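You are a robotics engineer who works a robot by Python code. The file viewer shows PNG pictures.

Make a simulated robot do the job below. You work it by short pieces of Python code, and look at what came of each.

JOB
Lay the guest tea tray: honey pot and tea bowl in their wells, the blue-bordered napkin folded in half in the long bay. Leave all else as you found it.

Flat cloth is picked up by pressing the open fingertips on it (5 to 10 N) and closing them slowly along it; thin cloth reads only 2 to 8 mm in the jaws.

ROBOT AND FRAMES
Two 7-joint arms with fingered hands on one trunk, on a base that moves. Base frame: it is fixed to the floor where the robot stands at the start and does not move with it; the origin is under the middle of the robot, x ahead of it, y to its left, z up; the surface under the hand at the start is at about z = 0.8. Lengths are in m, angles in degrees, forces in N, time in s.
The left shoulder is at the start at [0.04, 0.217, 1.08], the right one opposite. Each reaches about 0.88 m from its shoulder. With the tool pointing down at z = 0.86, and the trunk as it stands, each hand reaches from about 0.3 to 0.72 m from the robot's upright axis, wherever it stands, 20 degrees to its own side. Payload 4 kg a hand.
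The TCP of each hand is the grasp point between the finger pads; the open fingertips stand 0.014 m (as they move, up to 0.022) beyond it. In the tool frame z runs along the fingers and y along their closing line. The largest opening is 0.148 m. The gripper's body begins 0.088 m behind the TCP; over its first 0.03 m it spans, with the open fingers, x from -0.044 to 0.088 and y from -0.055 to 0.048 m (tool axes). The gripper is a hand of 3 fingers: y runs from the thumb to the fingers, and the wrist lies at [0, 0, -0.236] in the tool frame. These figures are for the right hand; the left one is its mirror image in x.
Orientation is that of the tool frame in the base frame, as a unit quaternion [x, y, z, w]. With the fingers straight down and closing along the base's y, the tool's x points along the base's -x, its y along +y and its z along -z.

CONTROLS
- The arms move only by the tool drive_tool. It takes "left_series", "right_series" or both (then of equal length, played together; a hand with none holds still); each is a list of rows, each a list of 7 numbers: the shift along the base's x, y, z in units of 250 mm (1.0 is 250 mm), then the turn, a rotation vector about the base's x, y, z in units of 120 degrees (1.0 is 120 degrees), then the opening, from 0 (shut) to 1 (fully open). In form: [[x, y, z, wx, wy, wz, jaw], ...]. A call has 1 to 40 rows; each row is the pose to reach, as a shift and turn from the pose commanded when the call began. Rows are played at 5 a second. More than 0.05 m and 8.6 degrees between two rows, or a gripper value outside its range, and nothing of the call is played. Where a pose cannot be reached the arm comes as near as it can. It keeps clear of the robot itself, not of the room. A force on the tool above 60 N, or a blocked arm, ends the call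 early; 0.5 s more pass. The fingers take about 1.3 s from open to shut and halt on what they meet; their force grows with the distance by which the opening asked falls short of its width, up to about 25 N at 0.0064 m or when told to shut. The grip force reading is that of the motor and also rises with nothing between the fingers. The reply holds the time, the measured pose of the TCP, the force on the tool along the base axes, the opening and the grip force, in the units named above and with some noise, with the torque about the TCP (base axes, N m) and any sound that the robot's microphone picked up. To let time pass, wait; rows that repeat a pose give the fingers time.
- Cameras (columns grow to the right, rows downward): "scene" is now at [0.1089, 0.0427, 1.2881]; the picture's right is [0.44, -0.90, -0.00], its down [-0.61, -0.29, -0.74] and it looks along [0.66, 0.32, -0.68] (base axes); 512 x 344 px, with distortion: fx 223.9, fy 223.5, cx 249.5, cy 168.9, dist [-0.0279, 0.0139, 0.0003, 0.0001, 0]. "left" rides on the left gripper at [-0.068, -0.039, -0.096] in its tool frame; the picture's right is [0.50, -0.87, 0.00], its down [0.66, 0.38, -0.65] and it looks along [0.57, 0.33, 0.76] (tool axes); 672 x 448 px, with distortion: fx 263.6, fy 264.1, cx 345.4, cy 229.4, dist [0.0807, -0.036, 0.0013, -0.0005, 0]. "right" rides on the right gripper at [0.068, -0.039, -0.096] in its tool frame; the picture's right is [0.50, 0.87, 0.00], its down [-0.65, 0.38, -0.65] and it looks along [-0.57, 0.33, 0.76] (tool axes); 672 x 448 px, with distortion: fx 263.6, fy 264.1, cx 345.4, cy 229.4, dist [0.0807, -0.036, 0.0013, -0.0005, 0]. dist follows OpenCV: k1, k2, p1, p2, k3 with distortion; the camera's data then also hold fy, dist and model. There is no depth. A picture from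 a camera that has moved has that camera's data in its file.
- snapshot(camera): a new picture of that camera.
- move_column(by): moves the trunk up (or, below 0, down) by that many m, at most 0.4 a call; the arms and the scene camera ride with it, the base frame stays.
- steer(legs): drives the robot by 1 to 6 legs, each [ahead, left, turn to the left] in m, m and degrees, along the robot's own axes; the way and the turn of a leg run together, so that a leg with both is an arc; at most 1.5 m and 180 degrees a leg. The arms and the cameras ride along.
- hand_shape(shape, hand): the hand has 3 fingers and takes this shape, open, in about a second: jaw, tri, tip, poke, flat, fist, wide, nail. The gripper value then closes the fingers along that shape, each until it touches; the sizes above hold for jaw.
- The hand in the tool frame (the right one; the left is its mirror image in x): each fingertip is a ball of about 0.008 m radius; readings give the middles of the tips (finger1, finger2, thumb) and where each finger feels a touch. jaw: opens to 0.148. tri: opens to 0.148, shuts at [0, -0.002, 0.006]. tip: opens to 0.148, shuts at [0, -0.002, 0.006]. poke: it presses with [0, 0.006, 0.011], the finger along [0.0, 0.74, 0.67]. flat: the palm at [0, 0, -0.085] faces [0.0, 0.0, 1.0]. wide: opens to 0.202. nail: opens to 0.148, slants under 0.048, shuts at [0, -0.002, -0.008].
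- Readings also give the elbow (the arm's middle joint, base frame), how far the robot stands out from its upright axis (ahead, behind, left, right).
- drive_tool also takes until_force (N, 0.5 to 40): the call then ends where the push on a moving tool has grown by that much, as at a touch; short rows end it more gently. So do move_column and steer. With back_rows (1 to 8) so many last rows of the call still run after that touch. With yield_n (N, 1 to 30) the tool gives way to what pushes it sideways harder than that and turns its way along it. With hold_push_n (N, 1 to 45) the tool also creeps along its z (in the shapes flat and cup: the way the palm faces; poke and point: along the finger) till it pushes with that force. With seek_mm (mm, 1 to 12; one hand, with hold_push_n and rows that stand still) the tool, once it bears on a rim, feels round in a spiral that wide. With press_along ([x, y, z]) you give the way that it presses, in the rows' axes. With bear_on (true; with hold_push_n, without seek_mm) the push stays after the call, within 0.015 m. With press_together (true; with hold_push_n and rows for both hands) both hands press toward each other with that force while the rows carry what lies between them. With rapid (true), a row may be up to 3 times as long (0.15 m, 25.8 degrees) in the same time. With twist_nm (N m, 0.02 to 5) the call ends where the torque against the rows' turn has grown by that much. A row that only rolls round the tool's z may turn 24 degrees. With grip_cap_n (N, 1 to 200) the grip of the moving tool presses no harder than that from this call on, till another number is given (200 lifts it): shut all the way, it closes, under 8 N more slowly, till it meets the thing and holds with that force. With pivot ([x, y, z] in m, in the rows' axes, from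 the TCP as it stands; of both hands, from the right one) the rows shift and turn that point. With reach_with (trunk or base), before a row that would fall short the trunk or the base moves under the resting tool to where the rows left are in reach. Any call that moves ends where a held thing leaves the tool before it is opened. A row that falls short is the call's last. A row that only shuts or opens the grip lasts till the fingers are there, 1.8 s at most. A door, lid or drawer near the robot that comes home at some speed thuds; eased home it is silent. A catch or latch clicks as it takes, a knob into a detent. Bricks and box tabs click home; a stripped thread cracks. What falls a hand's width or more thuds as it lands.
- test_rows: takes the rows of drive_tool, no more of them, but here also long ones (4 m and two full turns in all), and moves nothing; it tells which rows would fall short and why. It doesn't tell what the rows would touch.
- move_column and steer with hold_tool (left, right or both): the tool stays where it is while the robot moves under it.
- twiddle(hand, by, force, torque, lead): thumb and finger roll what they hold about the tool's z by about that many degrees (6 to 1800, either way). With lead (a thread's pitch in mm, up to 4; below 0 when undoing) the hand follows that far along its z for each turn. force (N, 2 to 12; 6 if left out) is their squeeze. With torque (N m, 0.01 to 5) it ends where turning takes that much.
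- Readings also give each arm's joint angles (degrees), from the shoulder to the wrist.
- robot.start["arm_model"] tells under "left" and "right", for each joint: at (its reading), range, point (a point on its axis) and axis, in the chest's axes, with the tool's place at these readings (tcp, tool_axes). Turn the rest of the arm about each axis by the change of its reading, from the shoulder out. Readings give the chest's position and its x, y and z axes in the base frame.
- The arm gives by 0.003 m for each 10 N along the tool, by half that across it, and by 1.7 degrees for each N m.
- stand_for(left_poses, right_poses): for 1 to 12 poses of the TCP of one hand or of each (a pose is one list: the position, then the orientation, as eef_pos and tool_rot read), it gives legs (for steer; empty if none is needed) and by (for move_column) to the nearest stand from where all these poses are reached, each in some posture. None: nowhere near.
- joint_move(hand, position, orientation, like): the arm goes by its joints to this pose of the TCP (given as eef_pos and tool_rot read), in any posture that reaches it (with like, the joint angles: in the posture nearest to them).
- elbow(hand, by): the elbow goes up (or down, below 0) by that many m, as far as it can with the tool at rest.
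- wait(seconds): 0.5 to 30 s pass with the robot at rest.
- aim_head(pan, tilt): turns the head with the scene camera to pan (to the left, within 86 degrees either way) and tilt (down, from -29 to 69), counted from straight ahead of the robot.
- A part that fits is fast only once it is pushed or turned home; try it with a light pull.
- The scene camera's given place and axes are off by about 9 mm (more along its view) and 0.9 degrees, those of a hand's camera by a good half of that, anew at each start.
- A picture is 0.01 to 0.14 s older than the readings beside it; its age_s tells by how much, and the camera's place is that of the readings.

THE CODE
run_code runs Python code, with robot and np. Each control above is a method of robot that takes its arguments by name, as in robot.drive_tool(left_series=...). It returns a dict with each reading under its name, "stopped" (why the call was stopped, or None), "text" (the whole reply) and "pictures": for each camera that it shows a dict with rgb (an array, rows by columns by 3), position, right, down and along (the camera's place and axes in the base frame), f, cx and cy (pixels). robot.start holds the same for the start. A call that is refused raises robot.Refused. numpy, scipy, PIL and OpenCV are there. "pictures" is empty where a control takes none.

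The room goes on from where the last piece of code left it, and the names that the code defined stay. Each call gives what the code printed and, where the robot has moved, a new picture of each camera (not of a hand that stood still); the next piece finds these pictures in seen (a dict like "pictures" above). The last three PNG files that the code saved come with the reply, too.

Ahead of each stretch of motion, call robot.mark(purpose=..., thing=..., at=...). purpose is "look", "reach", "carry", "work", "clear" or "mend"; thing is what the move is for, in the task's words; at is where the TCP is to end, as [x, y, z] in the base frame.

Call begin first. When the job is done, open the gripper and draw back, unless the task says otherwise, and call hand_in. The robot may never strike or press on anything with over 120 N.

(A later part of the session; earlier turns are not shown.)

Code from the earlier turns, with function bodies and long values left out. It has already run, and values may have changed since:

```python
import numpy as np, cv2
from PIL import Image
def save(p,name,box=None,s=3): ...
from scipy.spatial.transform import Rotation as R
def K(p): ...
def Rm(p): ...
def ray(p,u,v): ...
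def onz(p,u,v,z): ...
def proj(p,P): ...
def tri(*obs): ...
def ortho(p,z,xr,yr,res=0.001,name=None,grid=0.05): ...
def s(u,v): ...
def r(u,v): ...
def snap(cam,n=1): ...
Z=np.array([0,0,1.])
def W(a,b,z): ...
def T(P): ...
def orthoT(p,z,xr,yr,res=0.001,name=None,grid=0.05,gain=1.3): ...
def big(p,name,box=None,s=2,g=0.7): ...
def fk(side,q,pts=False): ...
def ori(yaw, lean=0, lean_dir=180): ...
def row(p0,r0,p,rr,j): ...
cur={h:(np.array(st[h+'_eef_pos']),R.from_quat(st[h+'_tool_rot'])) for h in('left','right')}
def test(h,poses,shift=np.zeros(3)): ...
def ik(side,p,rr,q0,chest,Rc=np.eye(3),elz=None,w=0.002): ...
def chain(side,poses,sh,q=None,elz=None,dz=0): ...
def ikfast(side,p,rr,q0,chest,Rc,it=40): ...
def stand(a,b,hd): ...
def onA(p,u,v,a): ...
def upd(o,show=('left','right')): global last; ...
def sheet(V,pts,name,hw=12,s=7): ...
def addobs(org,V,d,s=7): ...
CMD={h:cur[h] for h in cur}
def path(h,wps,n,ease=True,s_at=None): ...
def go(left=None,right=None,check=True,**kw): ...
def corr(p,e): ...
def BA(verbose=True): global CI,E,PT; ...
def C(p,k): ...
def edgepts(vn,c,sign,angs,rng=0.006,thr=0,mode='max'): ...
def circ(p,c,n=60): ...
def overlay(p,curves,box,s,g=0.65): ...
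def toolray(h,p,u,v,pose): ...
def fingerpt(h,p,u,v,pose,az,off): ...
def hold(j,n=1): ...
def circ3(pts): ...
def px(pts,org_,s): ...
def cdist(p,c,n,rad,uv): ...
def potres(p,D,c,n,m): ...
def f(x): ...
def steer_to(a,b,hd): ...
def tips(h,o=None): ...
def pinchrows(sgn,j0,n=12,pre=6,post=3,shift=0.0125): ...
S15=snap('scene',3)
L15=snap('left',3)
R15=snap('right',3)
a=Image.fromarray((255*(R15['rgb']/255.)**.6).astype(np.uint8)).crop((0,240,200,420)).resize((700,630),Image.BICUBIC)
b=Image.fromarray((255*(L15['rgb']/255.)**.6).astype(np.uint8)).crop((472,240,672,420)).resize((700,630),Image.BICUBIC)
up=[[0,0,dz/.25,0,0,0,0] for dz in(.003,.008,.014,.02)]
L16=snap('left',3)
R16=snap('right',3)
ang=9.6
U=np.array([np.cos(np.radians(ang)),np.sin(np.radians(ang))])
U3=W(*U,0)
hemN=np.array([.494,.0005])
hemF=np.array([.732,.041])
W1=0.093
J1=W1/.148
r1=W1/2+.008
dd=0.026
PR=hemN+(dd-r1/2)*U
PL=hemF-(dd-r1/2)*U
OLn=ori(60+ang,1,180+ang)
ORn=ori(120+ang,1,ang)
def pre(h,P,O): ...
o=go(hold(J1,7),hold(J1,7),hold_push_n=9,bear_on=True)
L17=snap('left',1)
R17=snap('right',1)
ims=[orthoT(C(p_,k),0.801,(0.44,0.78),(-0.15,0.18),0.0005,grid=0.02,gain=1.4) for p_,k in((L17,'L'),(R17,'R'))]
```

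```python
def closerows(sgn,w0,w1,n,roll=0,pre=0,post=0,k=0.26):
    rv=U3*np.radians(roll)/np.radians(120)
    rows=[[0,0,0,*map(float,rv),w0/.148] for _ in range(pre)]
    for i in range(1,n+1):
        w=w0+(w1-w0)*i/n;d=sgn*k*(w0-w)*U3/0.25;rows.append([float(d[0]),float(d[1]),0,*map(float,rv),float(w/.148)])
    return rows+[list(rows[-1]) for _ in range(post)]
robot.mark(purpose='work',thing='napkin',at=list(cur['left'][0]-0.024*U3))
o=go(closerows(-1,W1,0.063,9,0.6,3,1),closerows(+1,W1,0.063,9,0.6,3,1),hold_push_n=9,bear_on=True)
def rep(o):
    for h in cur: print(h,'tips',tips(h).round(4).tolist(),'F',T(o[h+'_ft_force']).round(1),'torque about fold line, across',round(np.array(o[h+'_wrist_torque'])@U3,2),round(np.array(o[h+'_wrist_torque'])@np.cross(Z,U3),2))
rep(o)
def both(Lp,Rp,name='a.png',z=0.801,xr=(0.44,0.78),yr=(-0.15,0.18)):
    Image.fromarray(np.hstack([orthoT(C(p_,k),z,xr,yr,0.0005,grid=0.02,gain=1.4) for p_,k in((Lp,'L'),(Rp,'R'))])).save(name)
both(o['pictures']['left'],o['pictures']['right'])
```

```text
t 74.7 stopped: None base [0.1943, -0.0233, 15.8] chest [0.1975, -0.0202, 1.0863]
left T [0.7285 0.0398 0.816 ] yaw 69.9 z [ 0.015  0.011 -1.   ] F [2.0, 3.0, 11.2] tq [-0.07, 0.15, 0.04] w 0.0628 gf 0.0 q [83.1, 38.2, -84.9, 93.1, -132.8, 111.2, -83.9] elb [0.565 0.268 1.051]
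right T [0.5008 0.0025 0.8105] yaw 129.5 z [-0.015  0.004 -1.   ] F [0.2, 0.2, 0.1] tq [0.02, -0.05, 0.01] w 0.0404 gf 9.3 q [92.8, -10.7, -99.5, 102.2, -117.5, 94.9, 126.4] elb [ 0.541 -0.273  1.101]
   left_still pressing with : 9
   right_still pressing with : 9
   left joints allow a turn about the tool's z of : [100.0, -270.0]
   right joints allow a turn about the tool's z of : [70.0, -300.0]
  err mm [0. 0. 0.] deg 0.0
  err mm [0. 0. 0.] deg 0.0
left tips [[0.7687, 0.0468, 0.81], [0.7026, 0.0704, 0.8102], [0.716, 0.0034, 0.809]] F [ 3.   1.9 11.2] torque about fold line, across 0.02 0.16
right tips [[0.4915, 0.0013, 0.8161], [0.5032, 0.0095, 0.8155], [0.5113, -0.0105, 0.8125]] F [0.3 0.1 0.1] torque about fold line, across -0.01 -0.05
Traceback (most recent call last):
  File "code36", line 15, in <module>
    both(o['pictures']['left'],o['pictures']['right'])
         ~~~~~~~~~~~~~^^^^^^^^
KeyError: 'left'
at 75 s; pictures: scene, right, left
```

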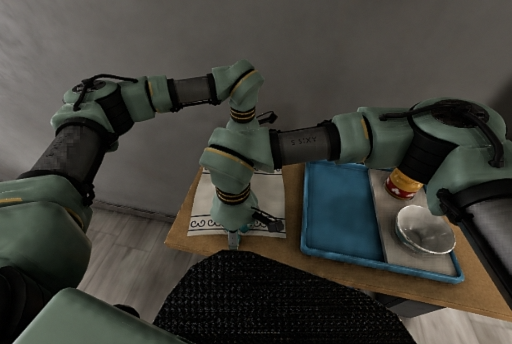

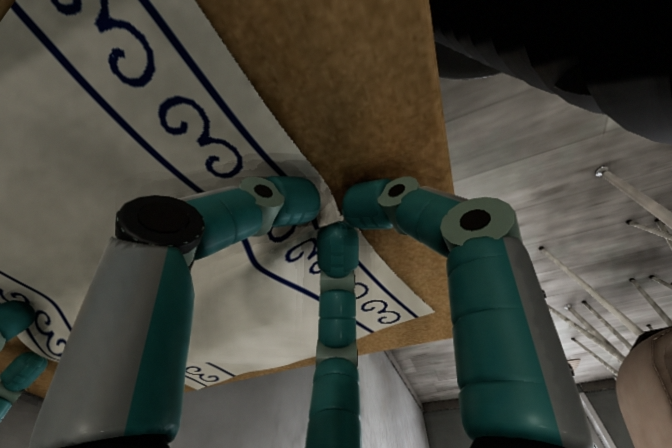

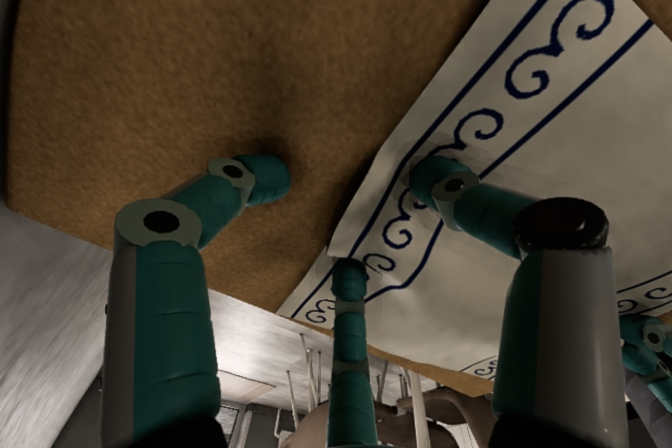

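```python
print(o['text'])
L18=seen['left'];R18=seen['right'];S18=seen['scene']
both(L18,R18)
big(L18,'b.png',(180,100,560,380),3.2);big(R18,'c.png',(130,100,510,380),3.2)
```

```text
time_s: 74.7
left_eef_pos: [0.6511, 0.3293, 0.816]
left_tool_rot: [-0.031, 0.999, 0.008, 0.005]
left_ft_force: [2.0, 3.0, 11.2]
left_still pressing with: 9
left_wrist_torque: [-0.07, 0.15, 0.04]
left_width: 0.0628
left_finger_force: 0.0
left_shape: jaw
left_fingertips: [[-0.0352, 0.0203, 0.0067], [0.035, 0.0197, 0.0057], [-0.0007, -0.0386, 0.0064]]
left_joint angles: [83.1, 38.2, -84.9, 93.1, -132.8, 111.2, -83.9]
left_elbow: [0.4095, 0.4727, 1.0506]
right_eef_pos: [0.4575, 0.2036, 0.8105]
right_tool_rot: [-0.524, 0.851, 0.003, -0.007]
right_ft_force: [0.2, 0.2, 0.1]
right_still pressing with: 9
right_wrist_torque: [0.02, -0.05, 0.01]
right_width: 0.0404
right_finger_force: 9.3
right_shape: jaw
right_fingertips: [[0.008, 0.005, -0.0055], [-0.0063, 0.0039, -0.005], [0.0002, -0.0167, -0.0022]]
right_joint angles: [92.8, -10.7, -99.5, 102.2, -117.5, 94.9, 126.4]
right_elbow: [0.6048, -0.0326, 1.1007]
left joints allow a turn about the tool's z of: [100.0, -270.0]
right joints allow a turn about the tool's z of: [70.0, -300.0]
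trunk travel left (down, up): [-0.254, 0.252]
robot x, y, heading: [0.1943, -0.0233, 15.8]
stands out: [0.619, 0.276, 0.491, 0.279]
chest position: [0.1975, -0.0202, 1.0863]
chest axes: [[0.9623, 0.2721, -0.004], [-0.2721, 0.9623, -0.0016], [0.0034, 0.0026, 1.0]]
head pan, tilt: [19.9, 47.9]
at 75 s; pictures: a.png, b.png, c.png
```

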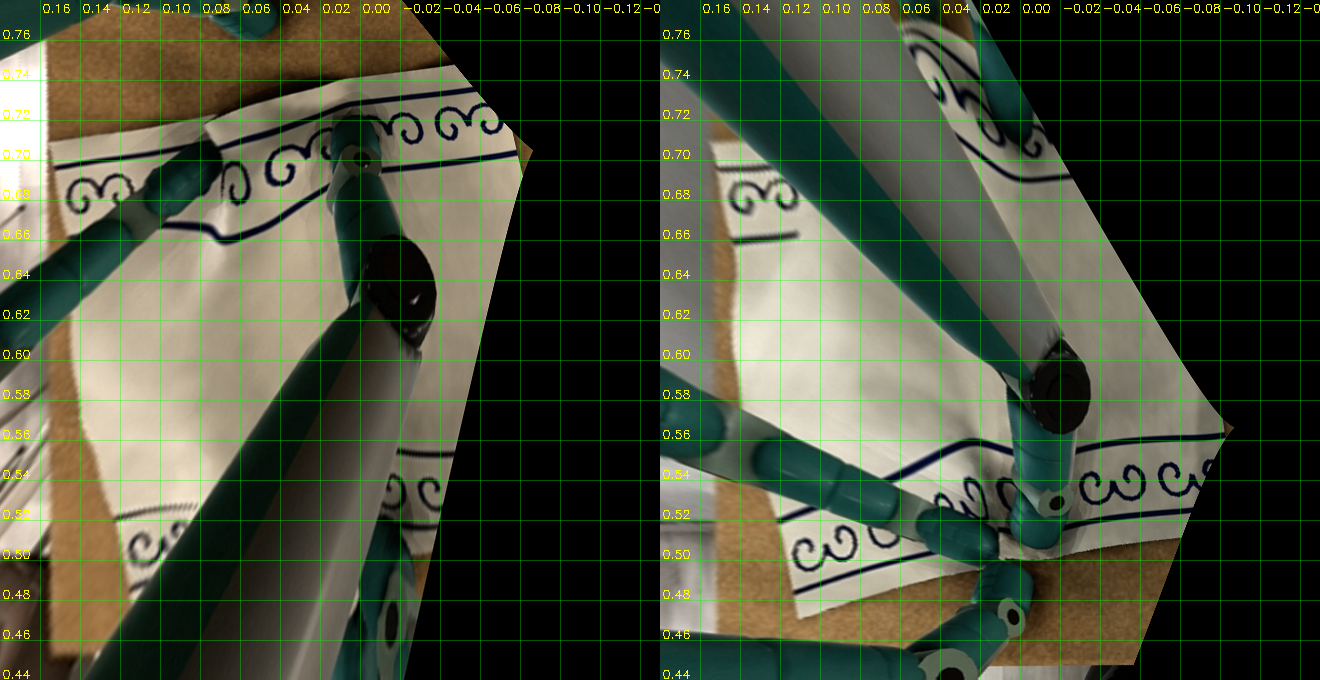

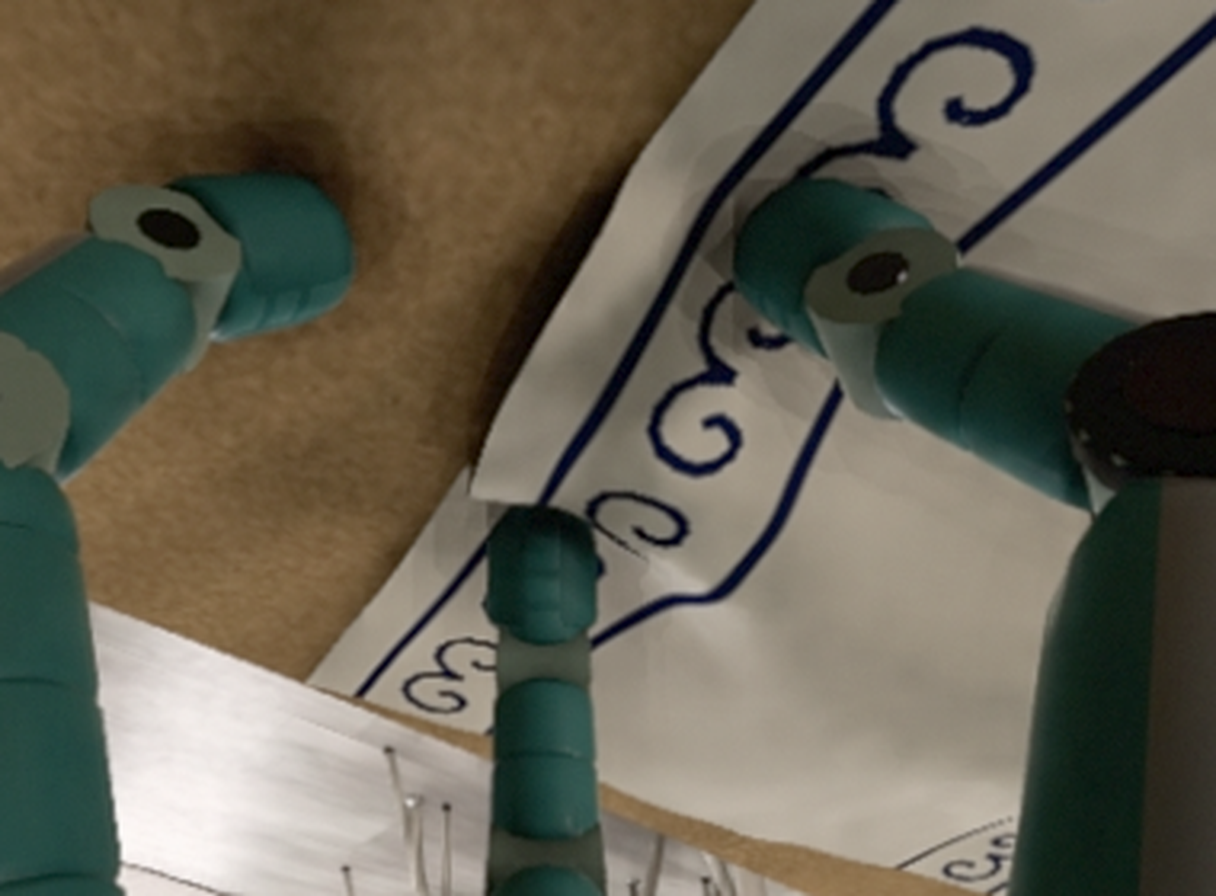

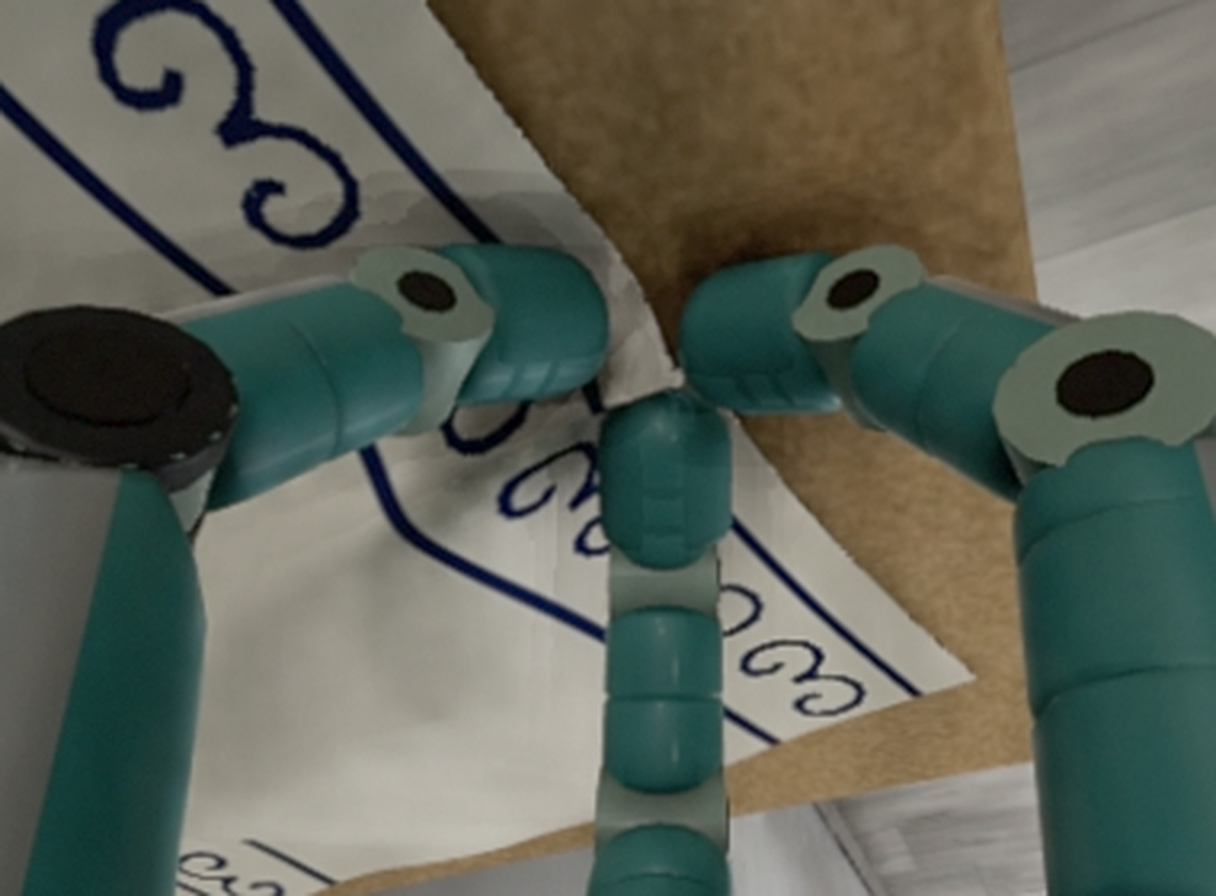

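```python
o2=robot.snapshot(camera='right');print(o2['text']);R19=o2['pictures']['right'];print(R19['position'],R18['position'])
L19=snap('left',1);S19=snap('scene',1)
big(R19,'a.png',None,2);big(L19,'b.png',None,2);big(S19,'c.png',(160,150,320,270),7)
```

```text
taken
[0.4658 0.125  0.9084] [0.4654 0.1264 0.9076]
at 76 s; pictures: a.png, b.png, c.png
```

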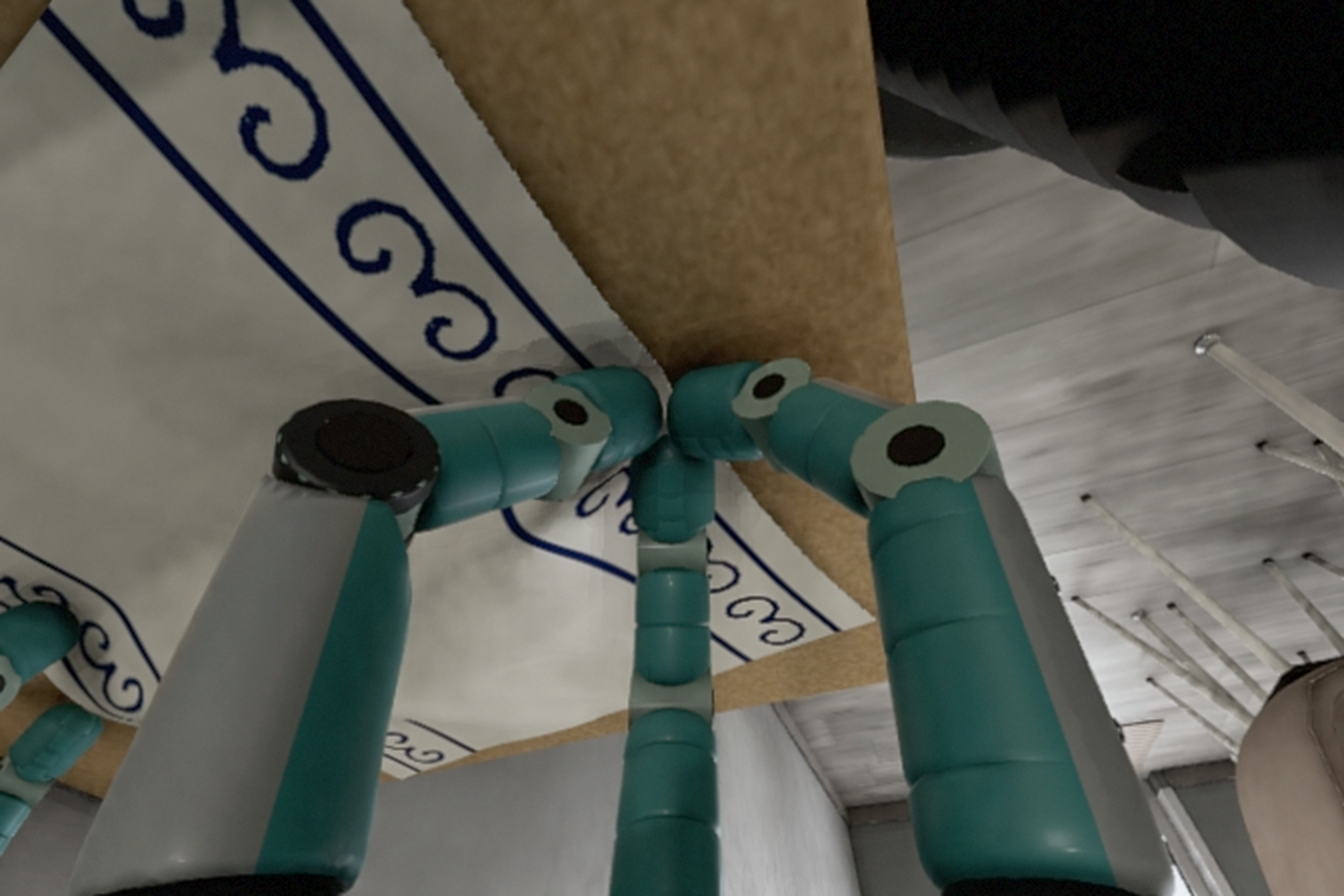

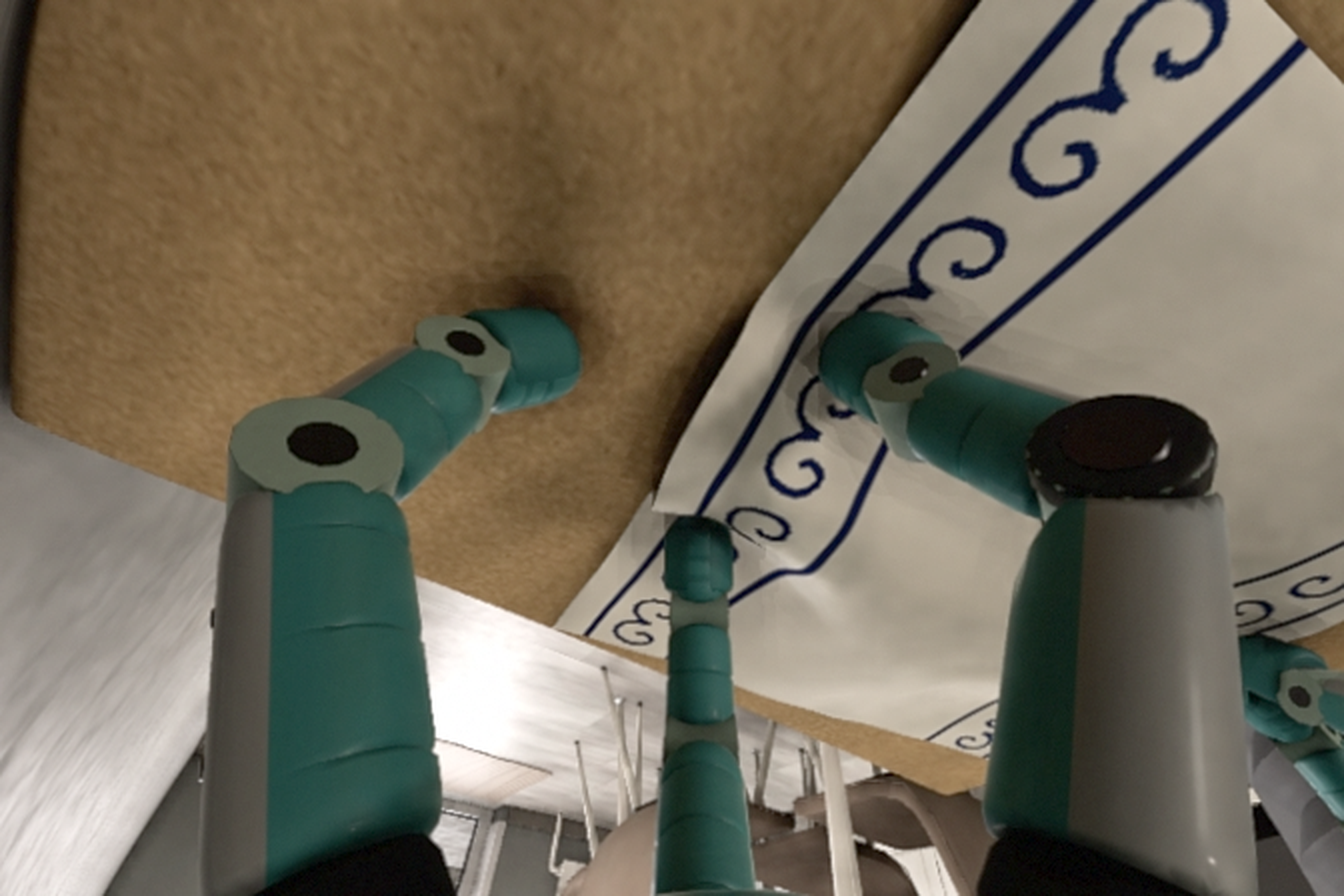

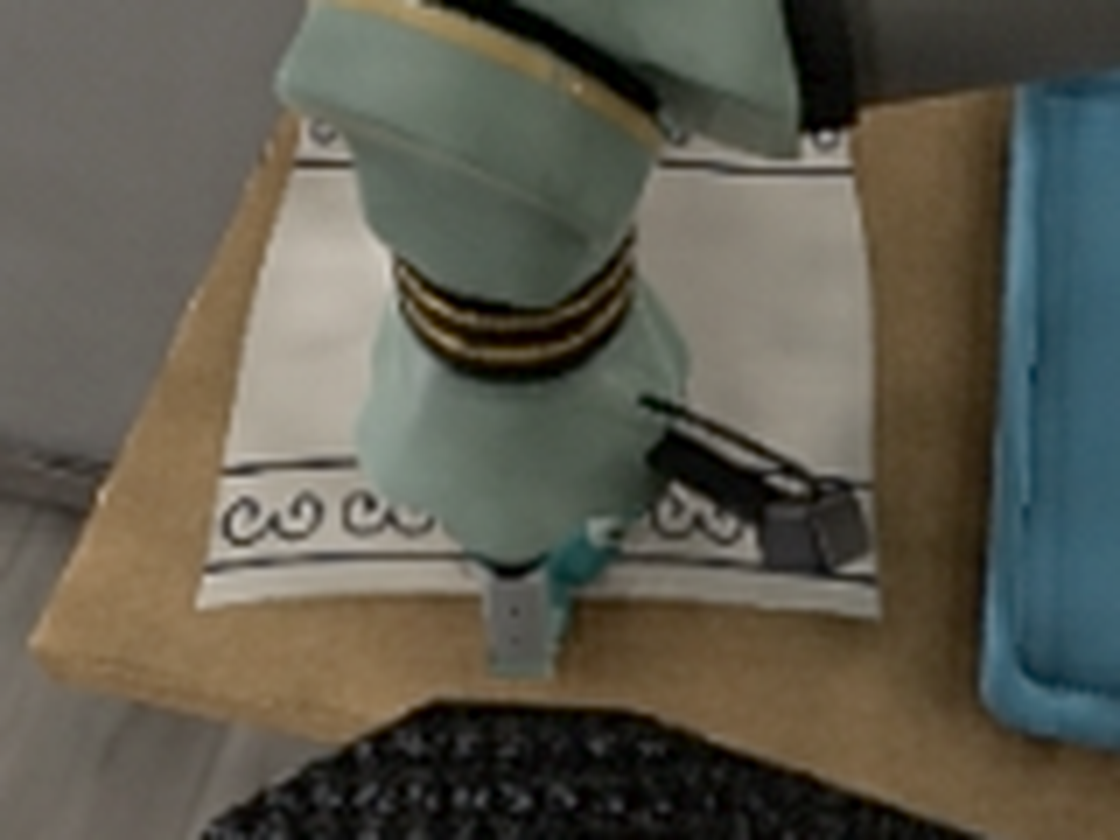

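```python
CMD['right']=cur['right']
W2=0.078;J2=W2/.148
robot.mark(purpose='mend',thing='napkin',at=list(cur['right'][0]+[0,0,.024]))
jr=0.063/.148
rows=[[0,0,.005/.25,0,0,0,jr],[0,0,.012/.25,0,0,0,jr],[0,0,.018/.25,0,0,0,J2],[0,0,.022/.25,0,0,0,J2],[0,0,.024/.25,0,0,0,J2]]
o=go(None,rows);rep(o);print(o['right_fingertips'])
R20=snap('right',1);L20=snap('left',1);S20=snap('scene',1)
Image.fromarray(np.hstack([orthoT(C(p_,k),0.801,(0.44,0.62),(-0.15,0.18),0.0005,grid=0.02,gain=1.4) for p_,k in((R20,'R'),(S20,'S'))])).save('a.png')
big(R20,'b.png',None,2)
```

```text
t 77.2 stopped: None base [0.1942, -0.0234, 15.8] chest [0.1983, -0.0204, 1.0864]
right T [0.501  0.0012 0.832 ] yaw 129.5 z [-0.015  0.004 -1.   ] F [-0.9, 0.4, -0.7] tq [0.0, -0.03, 0.01] w 0.0775 gf 0.2 q [95.0, -10.4, -97.4, 102.6, -115.6, 96.4, 125.5] elb [ 0.541 -0.276  1.112]
   left_still pressing with : 9
   right joints allow a turn about the tool's z of : [80.0, -300.0]
  err mm [ 0.2 -1.3 -2.5] deg 0.0
left tips [[0.7544, 0.0421, 0.8108], [0.707, 0.0594, 0.8106], [0.7137, 0.0034, 0.8091]] F [ 0.3 -2.8  7.8] torque about fold line, across -0.31 0.17
right tips [[0.4549, -0.0067, 0.8269], [0.5182, 0.0445, 0.8262], [0.5312, -0.0353, 0.8252]] F [-0.7  0.7 -0.7] torque about fold line, across -0.02 -0.03
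[[0.0405, 0.0231, 0.0057], [-0.0409, 0.0223, 0.0057], [-0.0001, -0.0475, 0.0062]]
at 77 s; pictures: scene, right, left, a.png, b.png
```

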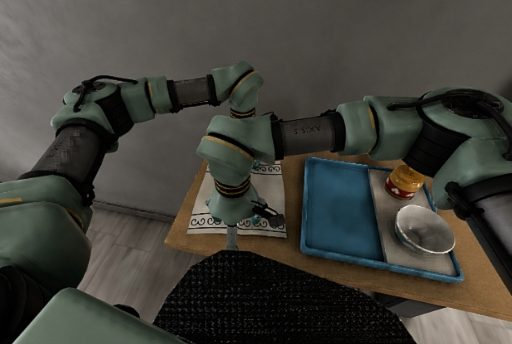

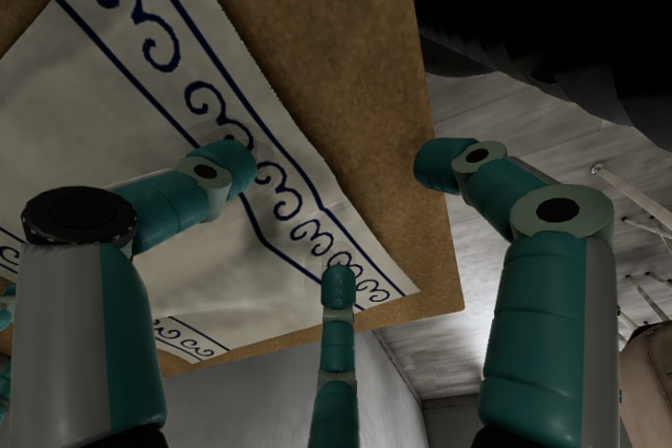

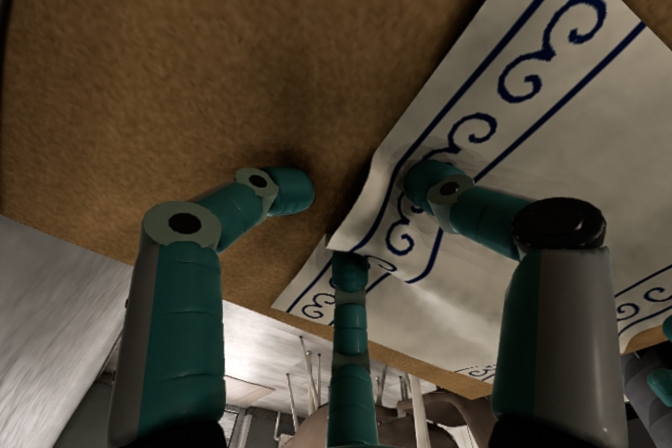

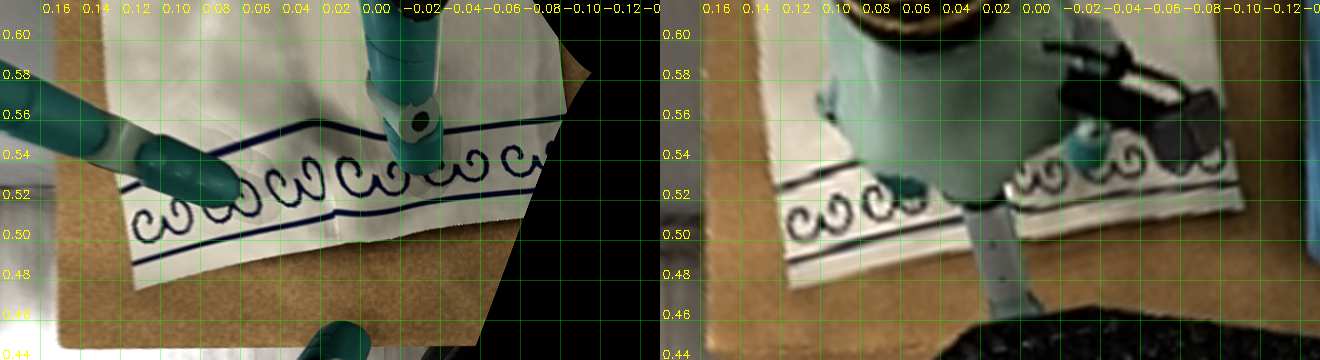

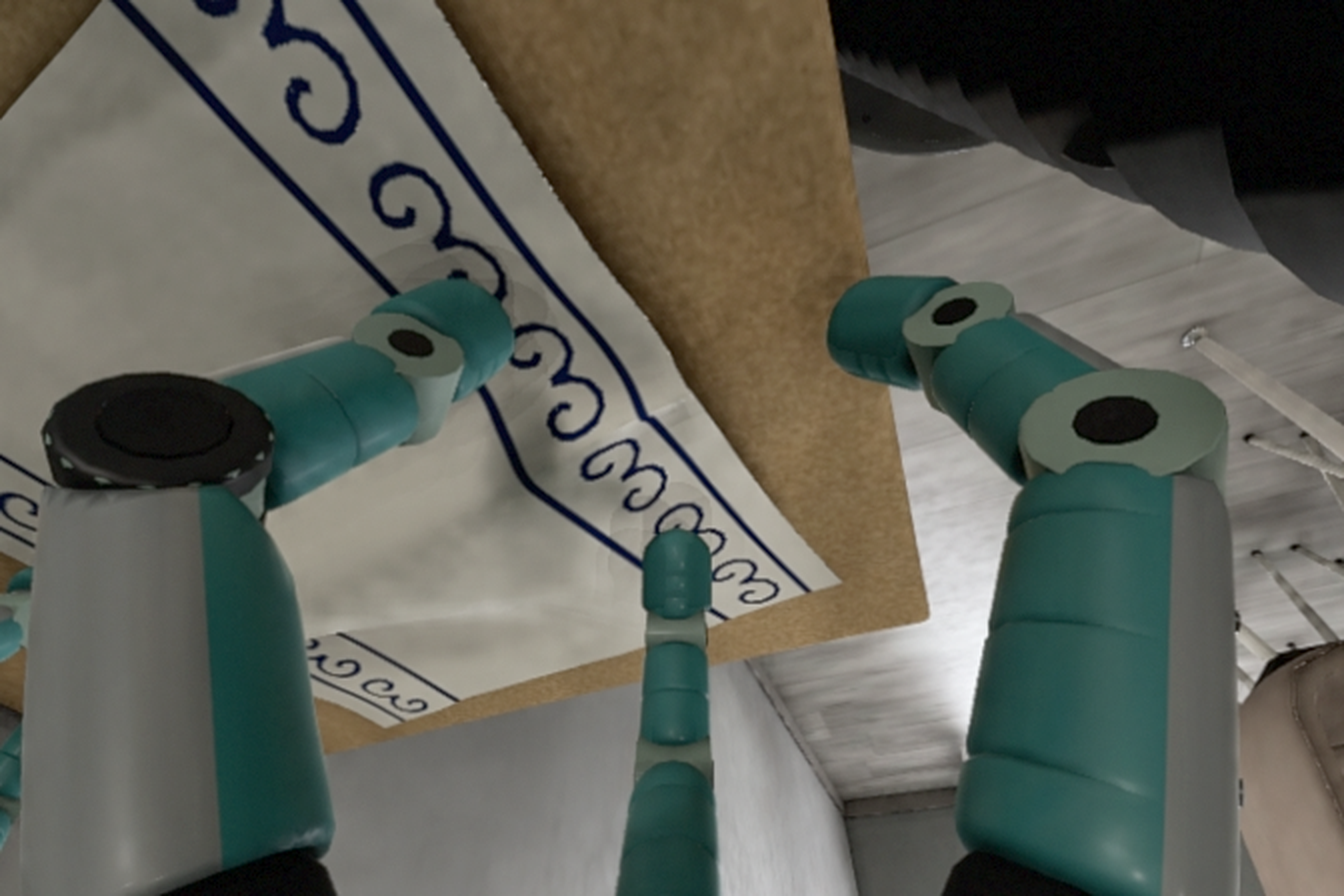

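```python
print(o['text'])
big(L20,'a.png',(180,100,560,380),3.2)
both(L20,R20,'b.png')
```

```text
time_s: 77.2
left_eef_pos: [0.6499, 0.326, 0.8145]
left_tool_rot: [-0.029, 1.0, 0.004, 0.006]
left_ft_force: [1.4, -2.4, 7.8]
left_still pressing with: 9
left_wrist_torque: [-0.35, -0.03, 0.04]
left_width: 0.0539
left_finger_force: 1.0
left_shape: jaw
left_fingertips: [[-0.0248, 0.0143, 0.0041], [0.0257, 0.014, 0.0037], [-0.0001, -0.0361, 0.0051]]
left_joint angles: [82.7, 38.3, -84.5, 93.4, -132.6, 110.8, -83.6]
left_elbow: [0.4096, 0.4748, 1.0509]
right_eef_pos: [0.4582, 0.2025, 0.832]
right_tool_rot: [-0.524, 0.851, 0.003, -0.007]
right_ft_force: [-0.9, 0.4, -0.7]
right_wrist_torque: [0.0, -0.03, 0.01]
right_width: 0.0775
right_finger_force: 0.2
right_shape: jaw
right_fingertips: [[0.0405, 0.0231, 0.0057], [-0.0409, 0.0223, 0.0057], [-0.0001, -0.0475, 0.0062]]
right_joint angles: [95.0, -10.4, -97.4, 102.6, -115.6, 96.4, 125.5]
right_elbow: [0.606, -0.0349, 1.1116]
right joints allow a turn about the tool's z of: [80.0, -300.0]
trunk travel left (down, up): [-0.254, 0.252]
robot x, y, heading: [0.1942, -0.0234, 15.8]
stands out: [0.617, 0.276, 0.491, 0.28]
chest position: [0.1983, -0.0204, 1.0864]
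chest axes: [[0.9623, 0.2719, -0.0039], [-0.2719, 0.9623, -0.0009], [0.0035, 0.0019, 1.0]]
head pan, tilt: [19.9, 47.9]
at 77 s; pictures: a.png, b.png
```

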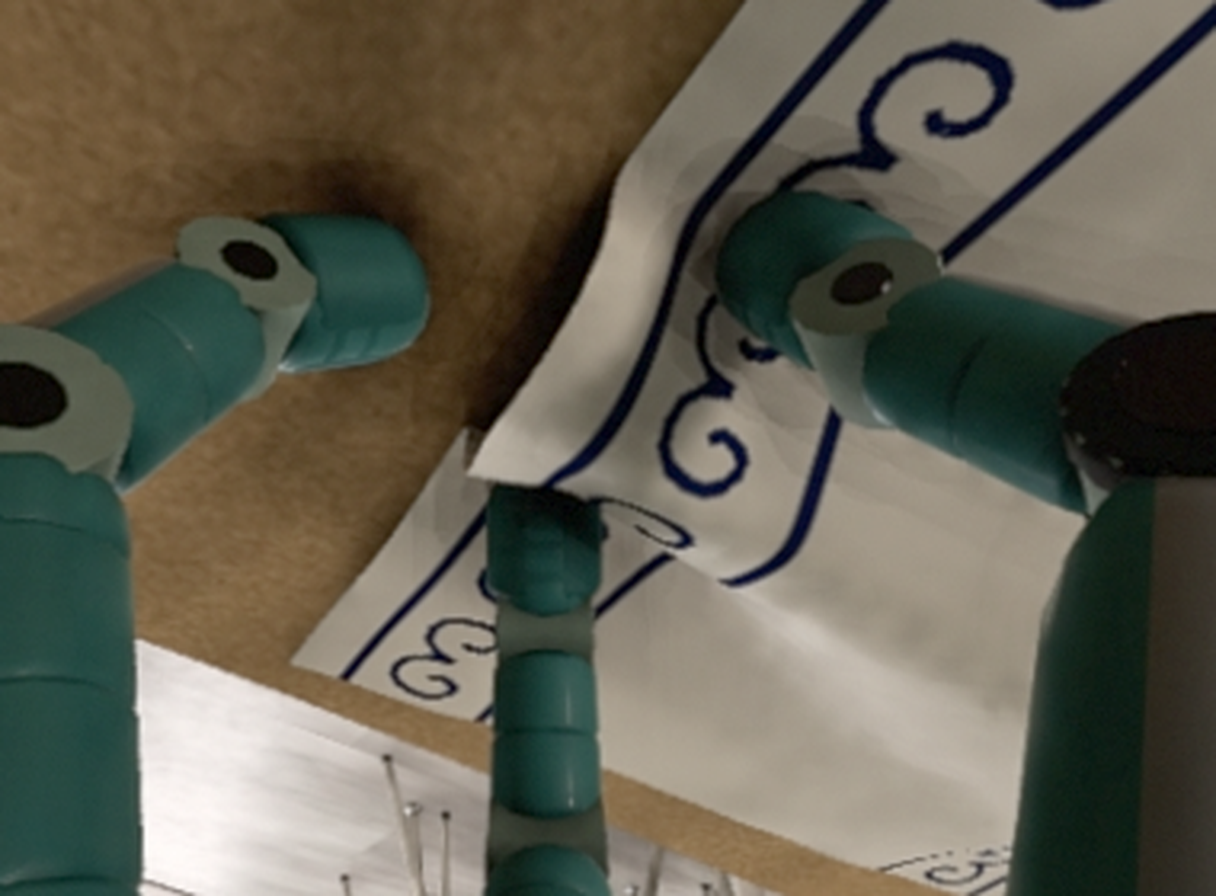

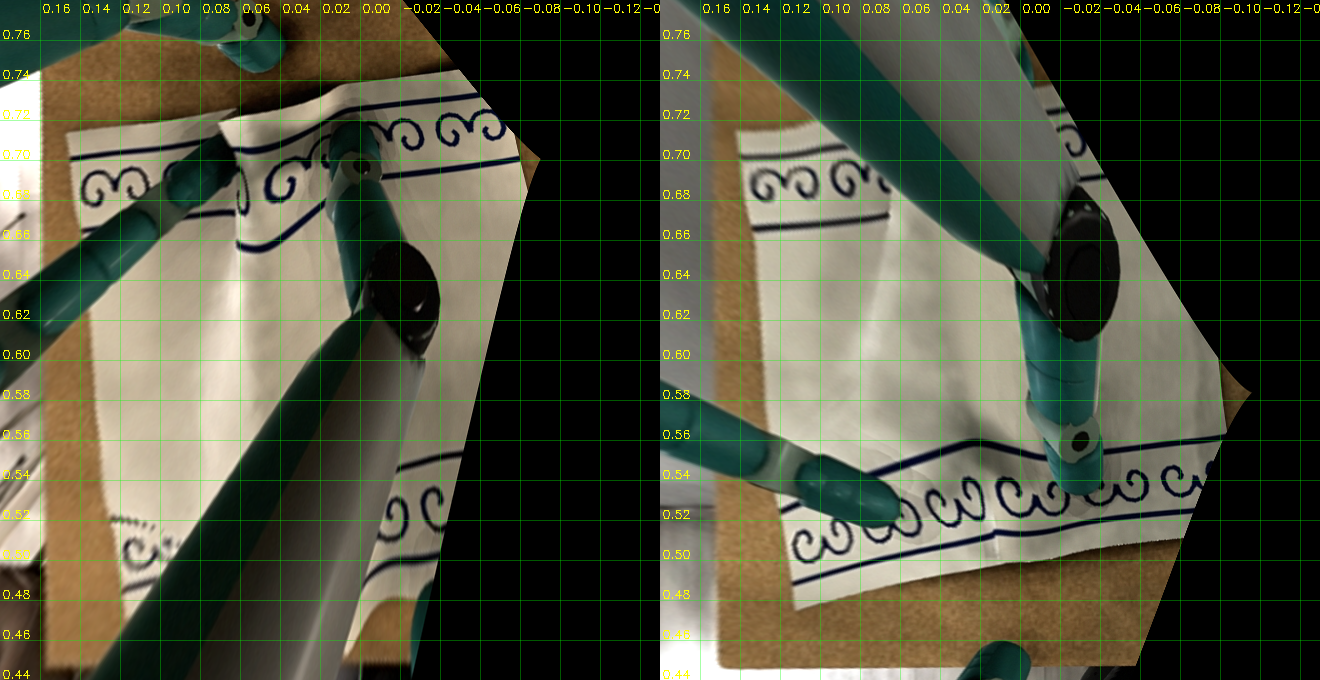

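```python
robot.mark(purpose='work',thing='napkin',at=list(cur['left'][0]-0.013*U3))
o=go(closerows(-1,0.054,0.0,14,-0.5,0,3,k=0.24),None,hold_push_n=8);rep(o)
print(o['left_fingertips'])
R21=snap('right',1);L21=snap('left',1);S21=snap('scene',1)
big(L21,'a.png',(180,100,560,380),3.2)
both(L21,R21,'b.png');big(R21,'c.png',(0,100,460,400),3)
```

```text
t 83.5 stopped: None base [0.1943, -0.0233, 15.8] chest [0.1975, -0.0196, 1.0844]
left T [0.7172 0.0369 0.8124] yaw 69.9 z [ 0.024  0.001 -1.   ] F [5.3, 1.1, 8.6] tq [-0.09, -0.05, 0.05] w 0.0166 gf 25.1 q [82.2, 39.3, -84.4, 96.8, -133.3, 110.4, -80.9] elb [0.56  0.274 1.049]
   left_mean force : [5.14, 1.22, 7.89]
   left_touch : [None, None, [0.0047, -0.0101, 0.0126]]
   right_mean force : [0.39, -0.07, -0.31]
   left joints allow a turn about the tool's z of : [100.0, -270.0]
  err mm [0. 0. 0.] deg 0.0
left tips [[0.7257, 0.0381, 0.8113], [0.7129, 0.0432, 0.8113], [0.7145, 0.0285, 0.81]] F [ 5.3 -1.1  8.6] torque about fold line, across -0.1 0.01
right tips [[0.4552, -0.0066, 0.8267], [0.5184, 0.0447, 0.8259], [0.5315, -0.035, 0.8249]] F [-0.8 -0.8  0.5] torque about fold line, across 0.01 0.02
[[-0.0075, 0.004, 0.0013], [0.0063, 0.0044, 0.001], [-0.0003, -0.0089, 0.0023]]
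at 84 s; pictures: scene, left, a.png, b.png, c.png
```

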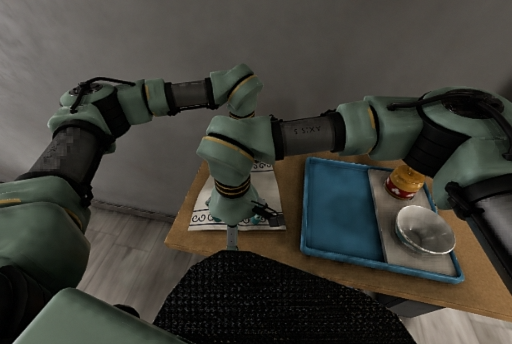

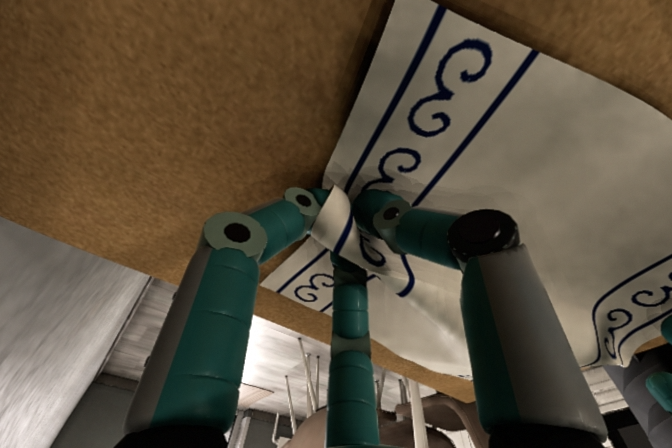

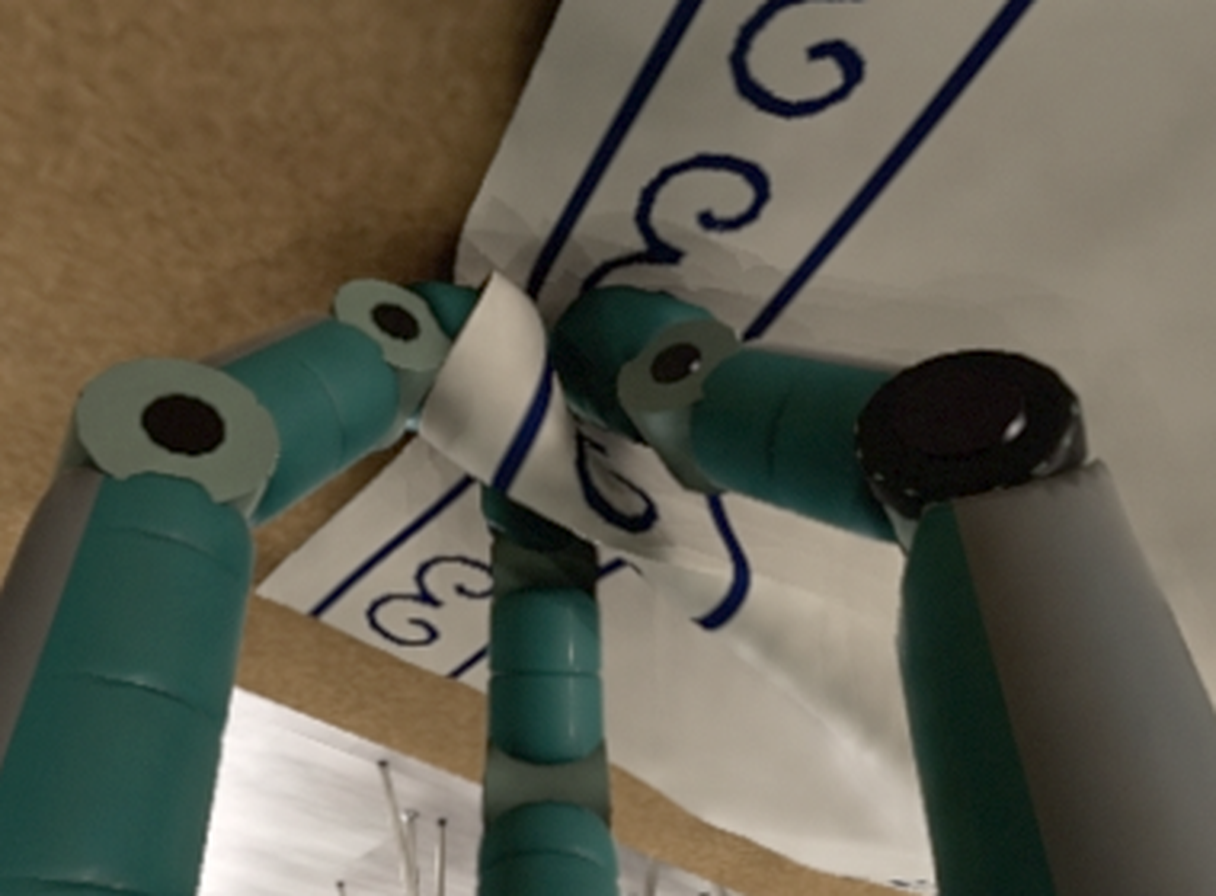

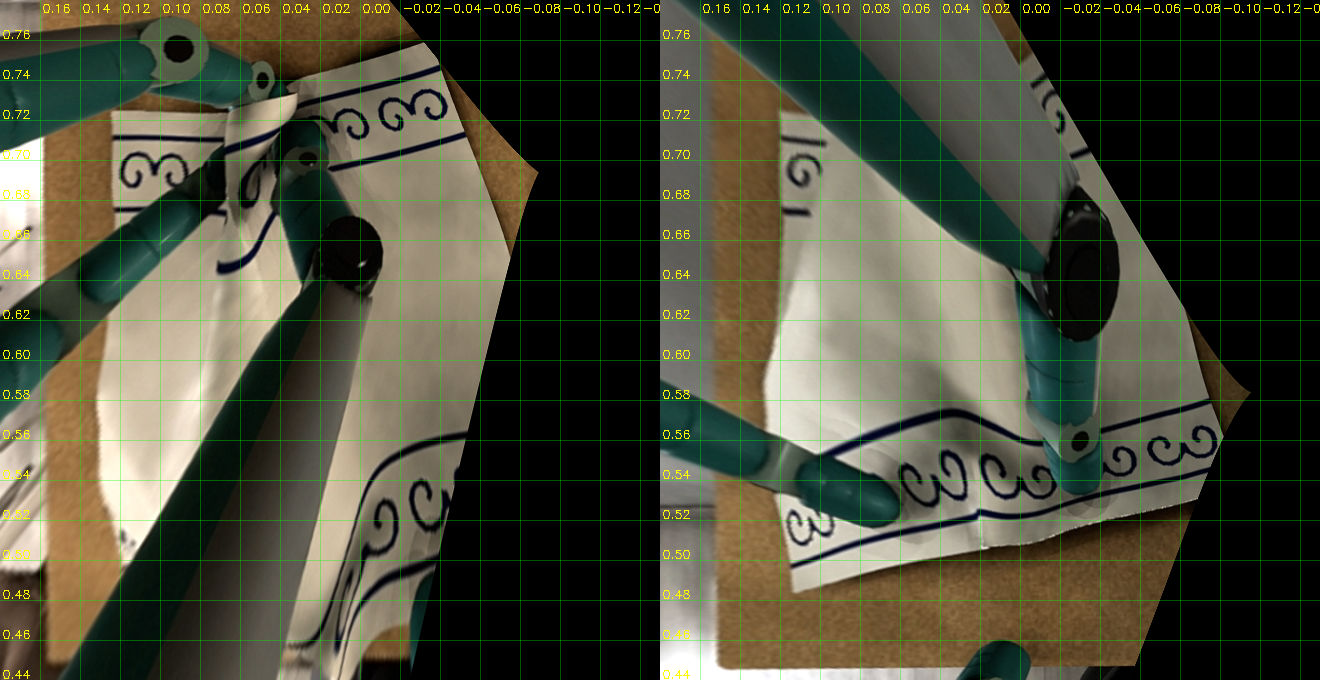

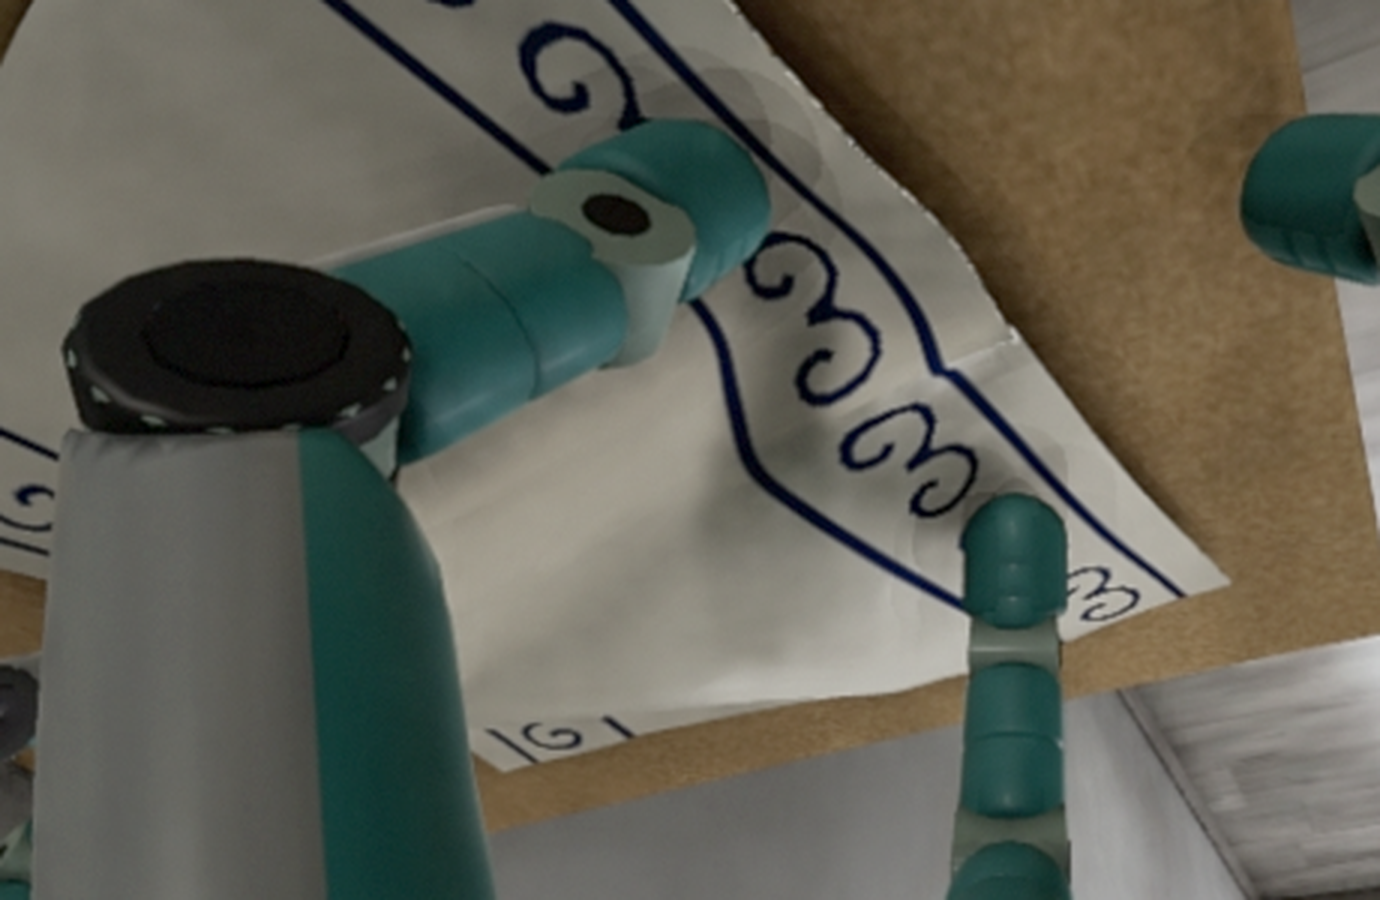

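```python
im=orthoT(C(S21,'S'),0.801,(0.44,0.62),(-0.15,0.18),0.0004,'a.png',grid=0.02,gain=1.4)
CMD['right']=cur['right']
angR=12.7;UR=W(np.cos(np.radians(angR)),np.sin(np.radians(angR)),0)
ORn=R.from_euler('z',angR-9.5,degrees=True)*cur['right'][1]
W3=0.070;J3=W3/.148;PR=np.array([.5150,.0100])
robot.mark(purpose='mend',thing='napkin',at=list(W(*PR,.815)))
o=go(None,path('right',[(W(PR[0]-.002,PR[1]-.001,.829),ORn,J3),(W(*PR,.8185),ORn,J3)],5));rep(o)
R22=snap('right',1);big(R22,'b.png',(100,60,560,360),2.6)
```

```text
t 84.9 stopped: None base [0.1942, -0.0233, 15.8] chest [0.1974, -0.0196, 1.0844]
right T [0.5149 0.0109 0.8183] yaw 132.8 z [-0.016  0.001 -1.   ] F [0.8, 0.6, 0.2] tq [0.04, -0.03, -0.04] w 0.0691 gf 0.0 q [94.0, -11.8, -99.1, 98.3, -115.3, 95.0, 120.1] elb [ 0.539 -0.263  1.107]
   left_touch : [None, None, [0.0045, -0.0094, 0.0125]]
   right joints allow a turn about the tool's z of : [80.0, -290.0]
  err mm [-0.1  0.9 -0.2] deg 0.1
left tips [[0.7255, 0.0381, 0.8113], [0.7126, 0.0432, 0.8113], [0.7143, 0.0285, 0.81]] F [ 4.9 -1.4  8.1] torque about fold line, across -0.09 0.0
right tips [[0.4732, 0.0007, 0.8125], [0.5275, 0.0519, 0.8127], [0.5441, -0.0207, 0.8125]] F [1.  0.2 0.2] torque about fold line, across 0.02 -0.05
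at 85 s; pictures: scene, right, a.png, b.png
```

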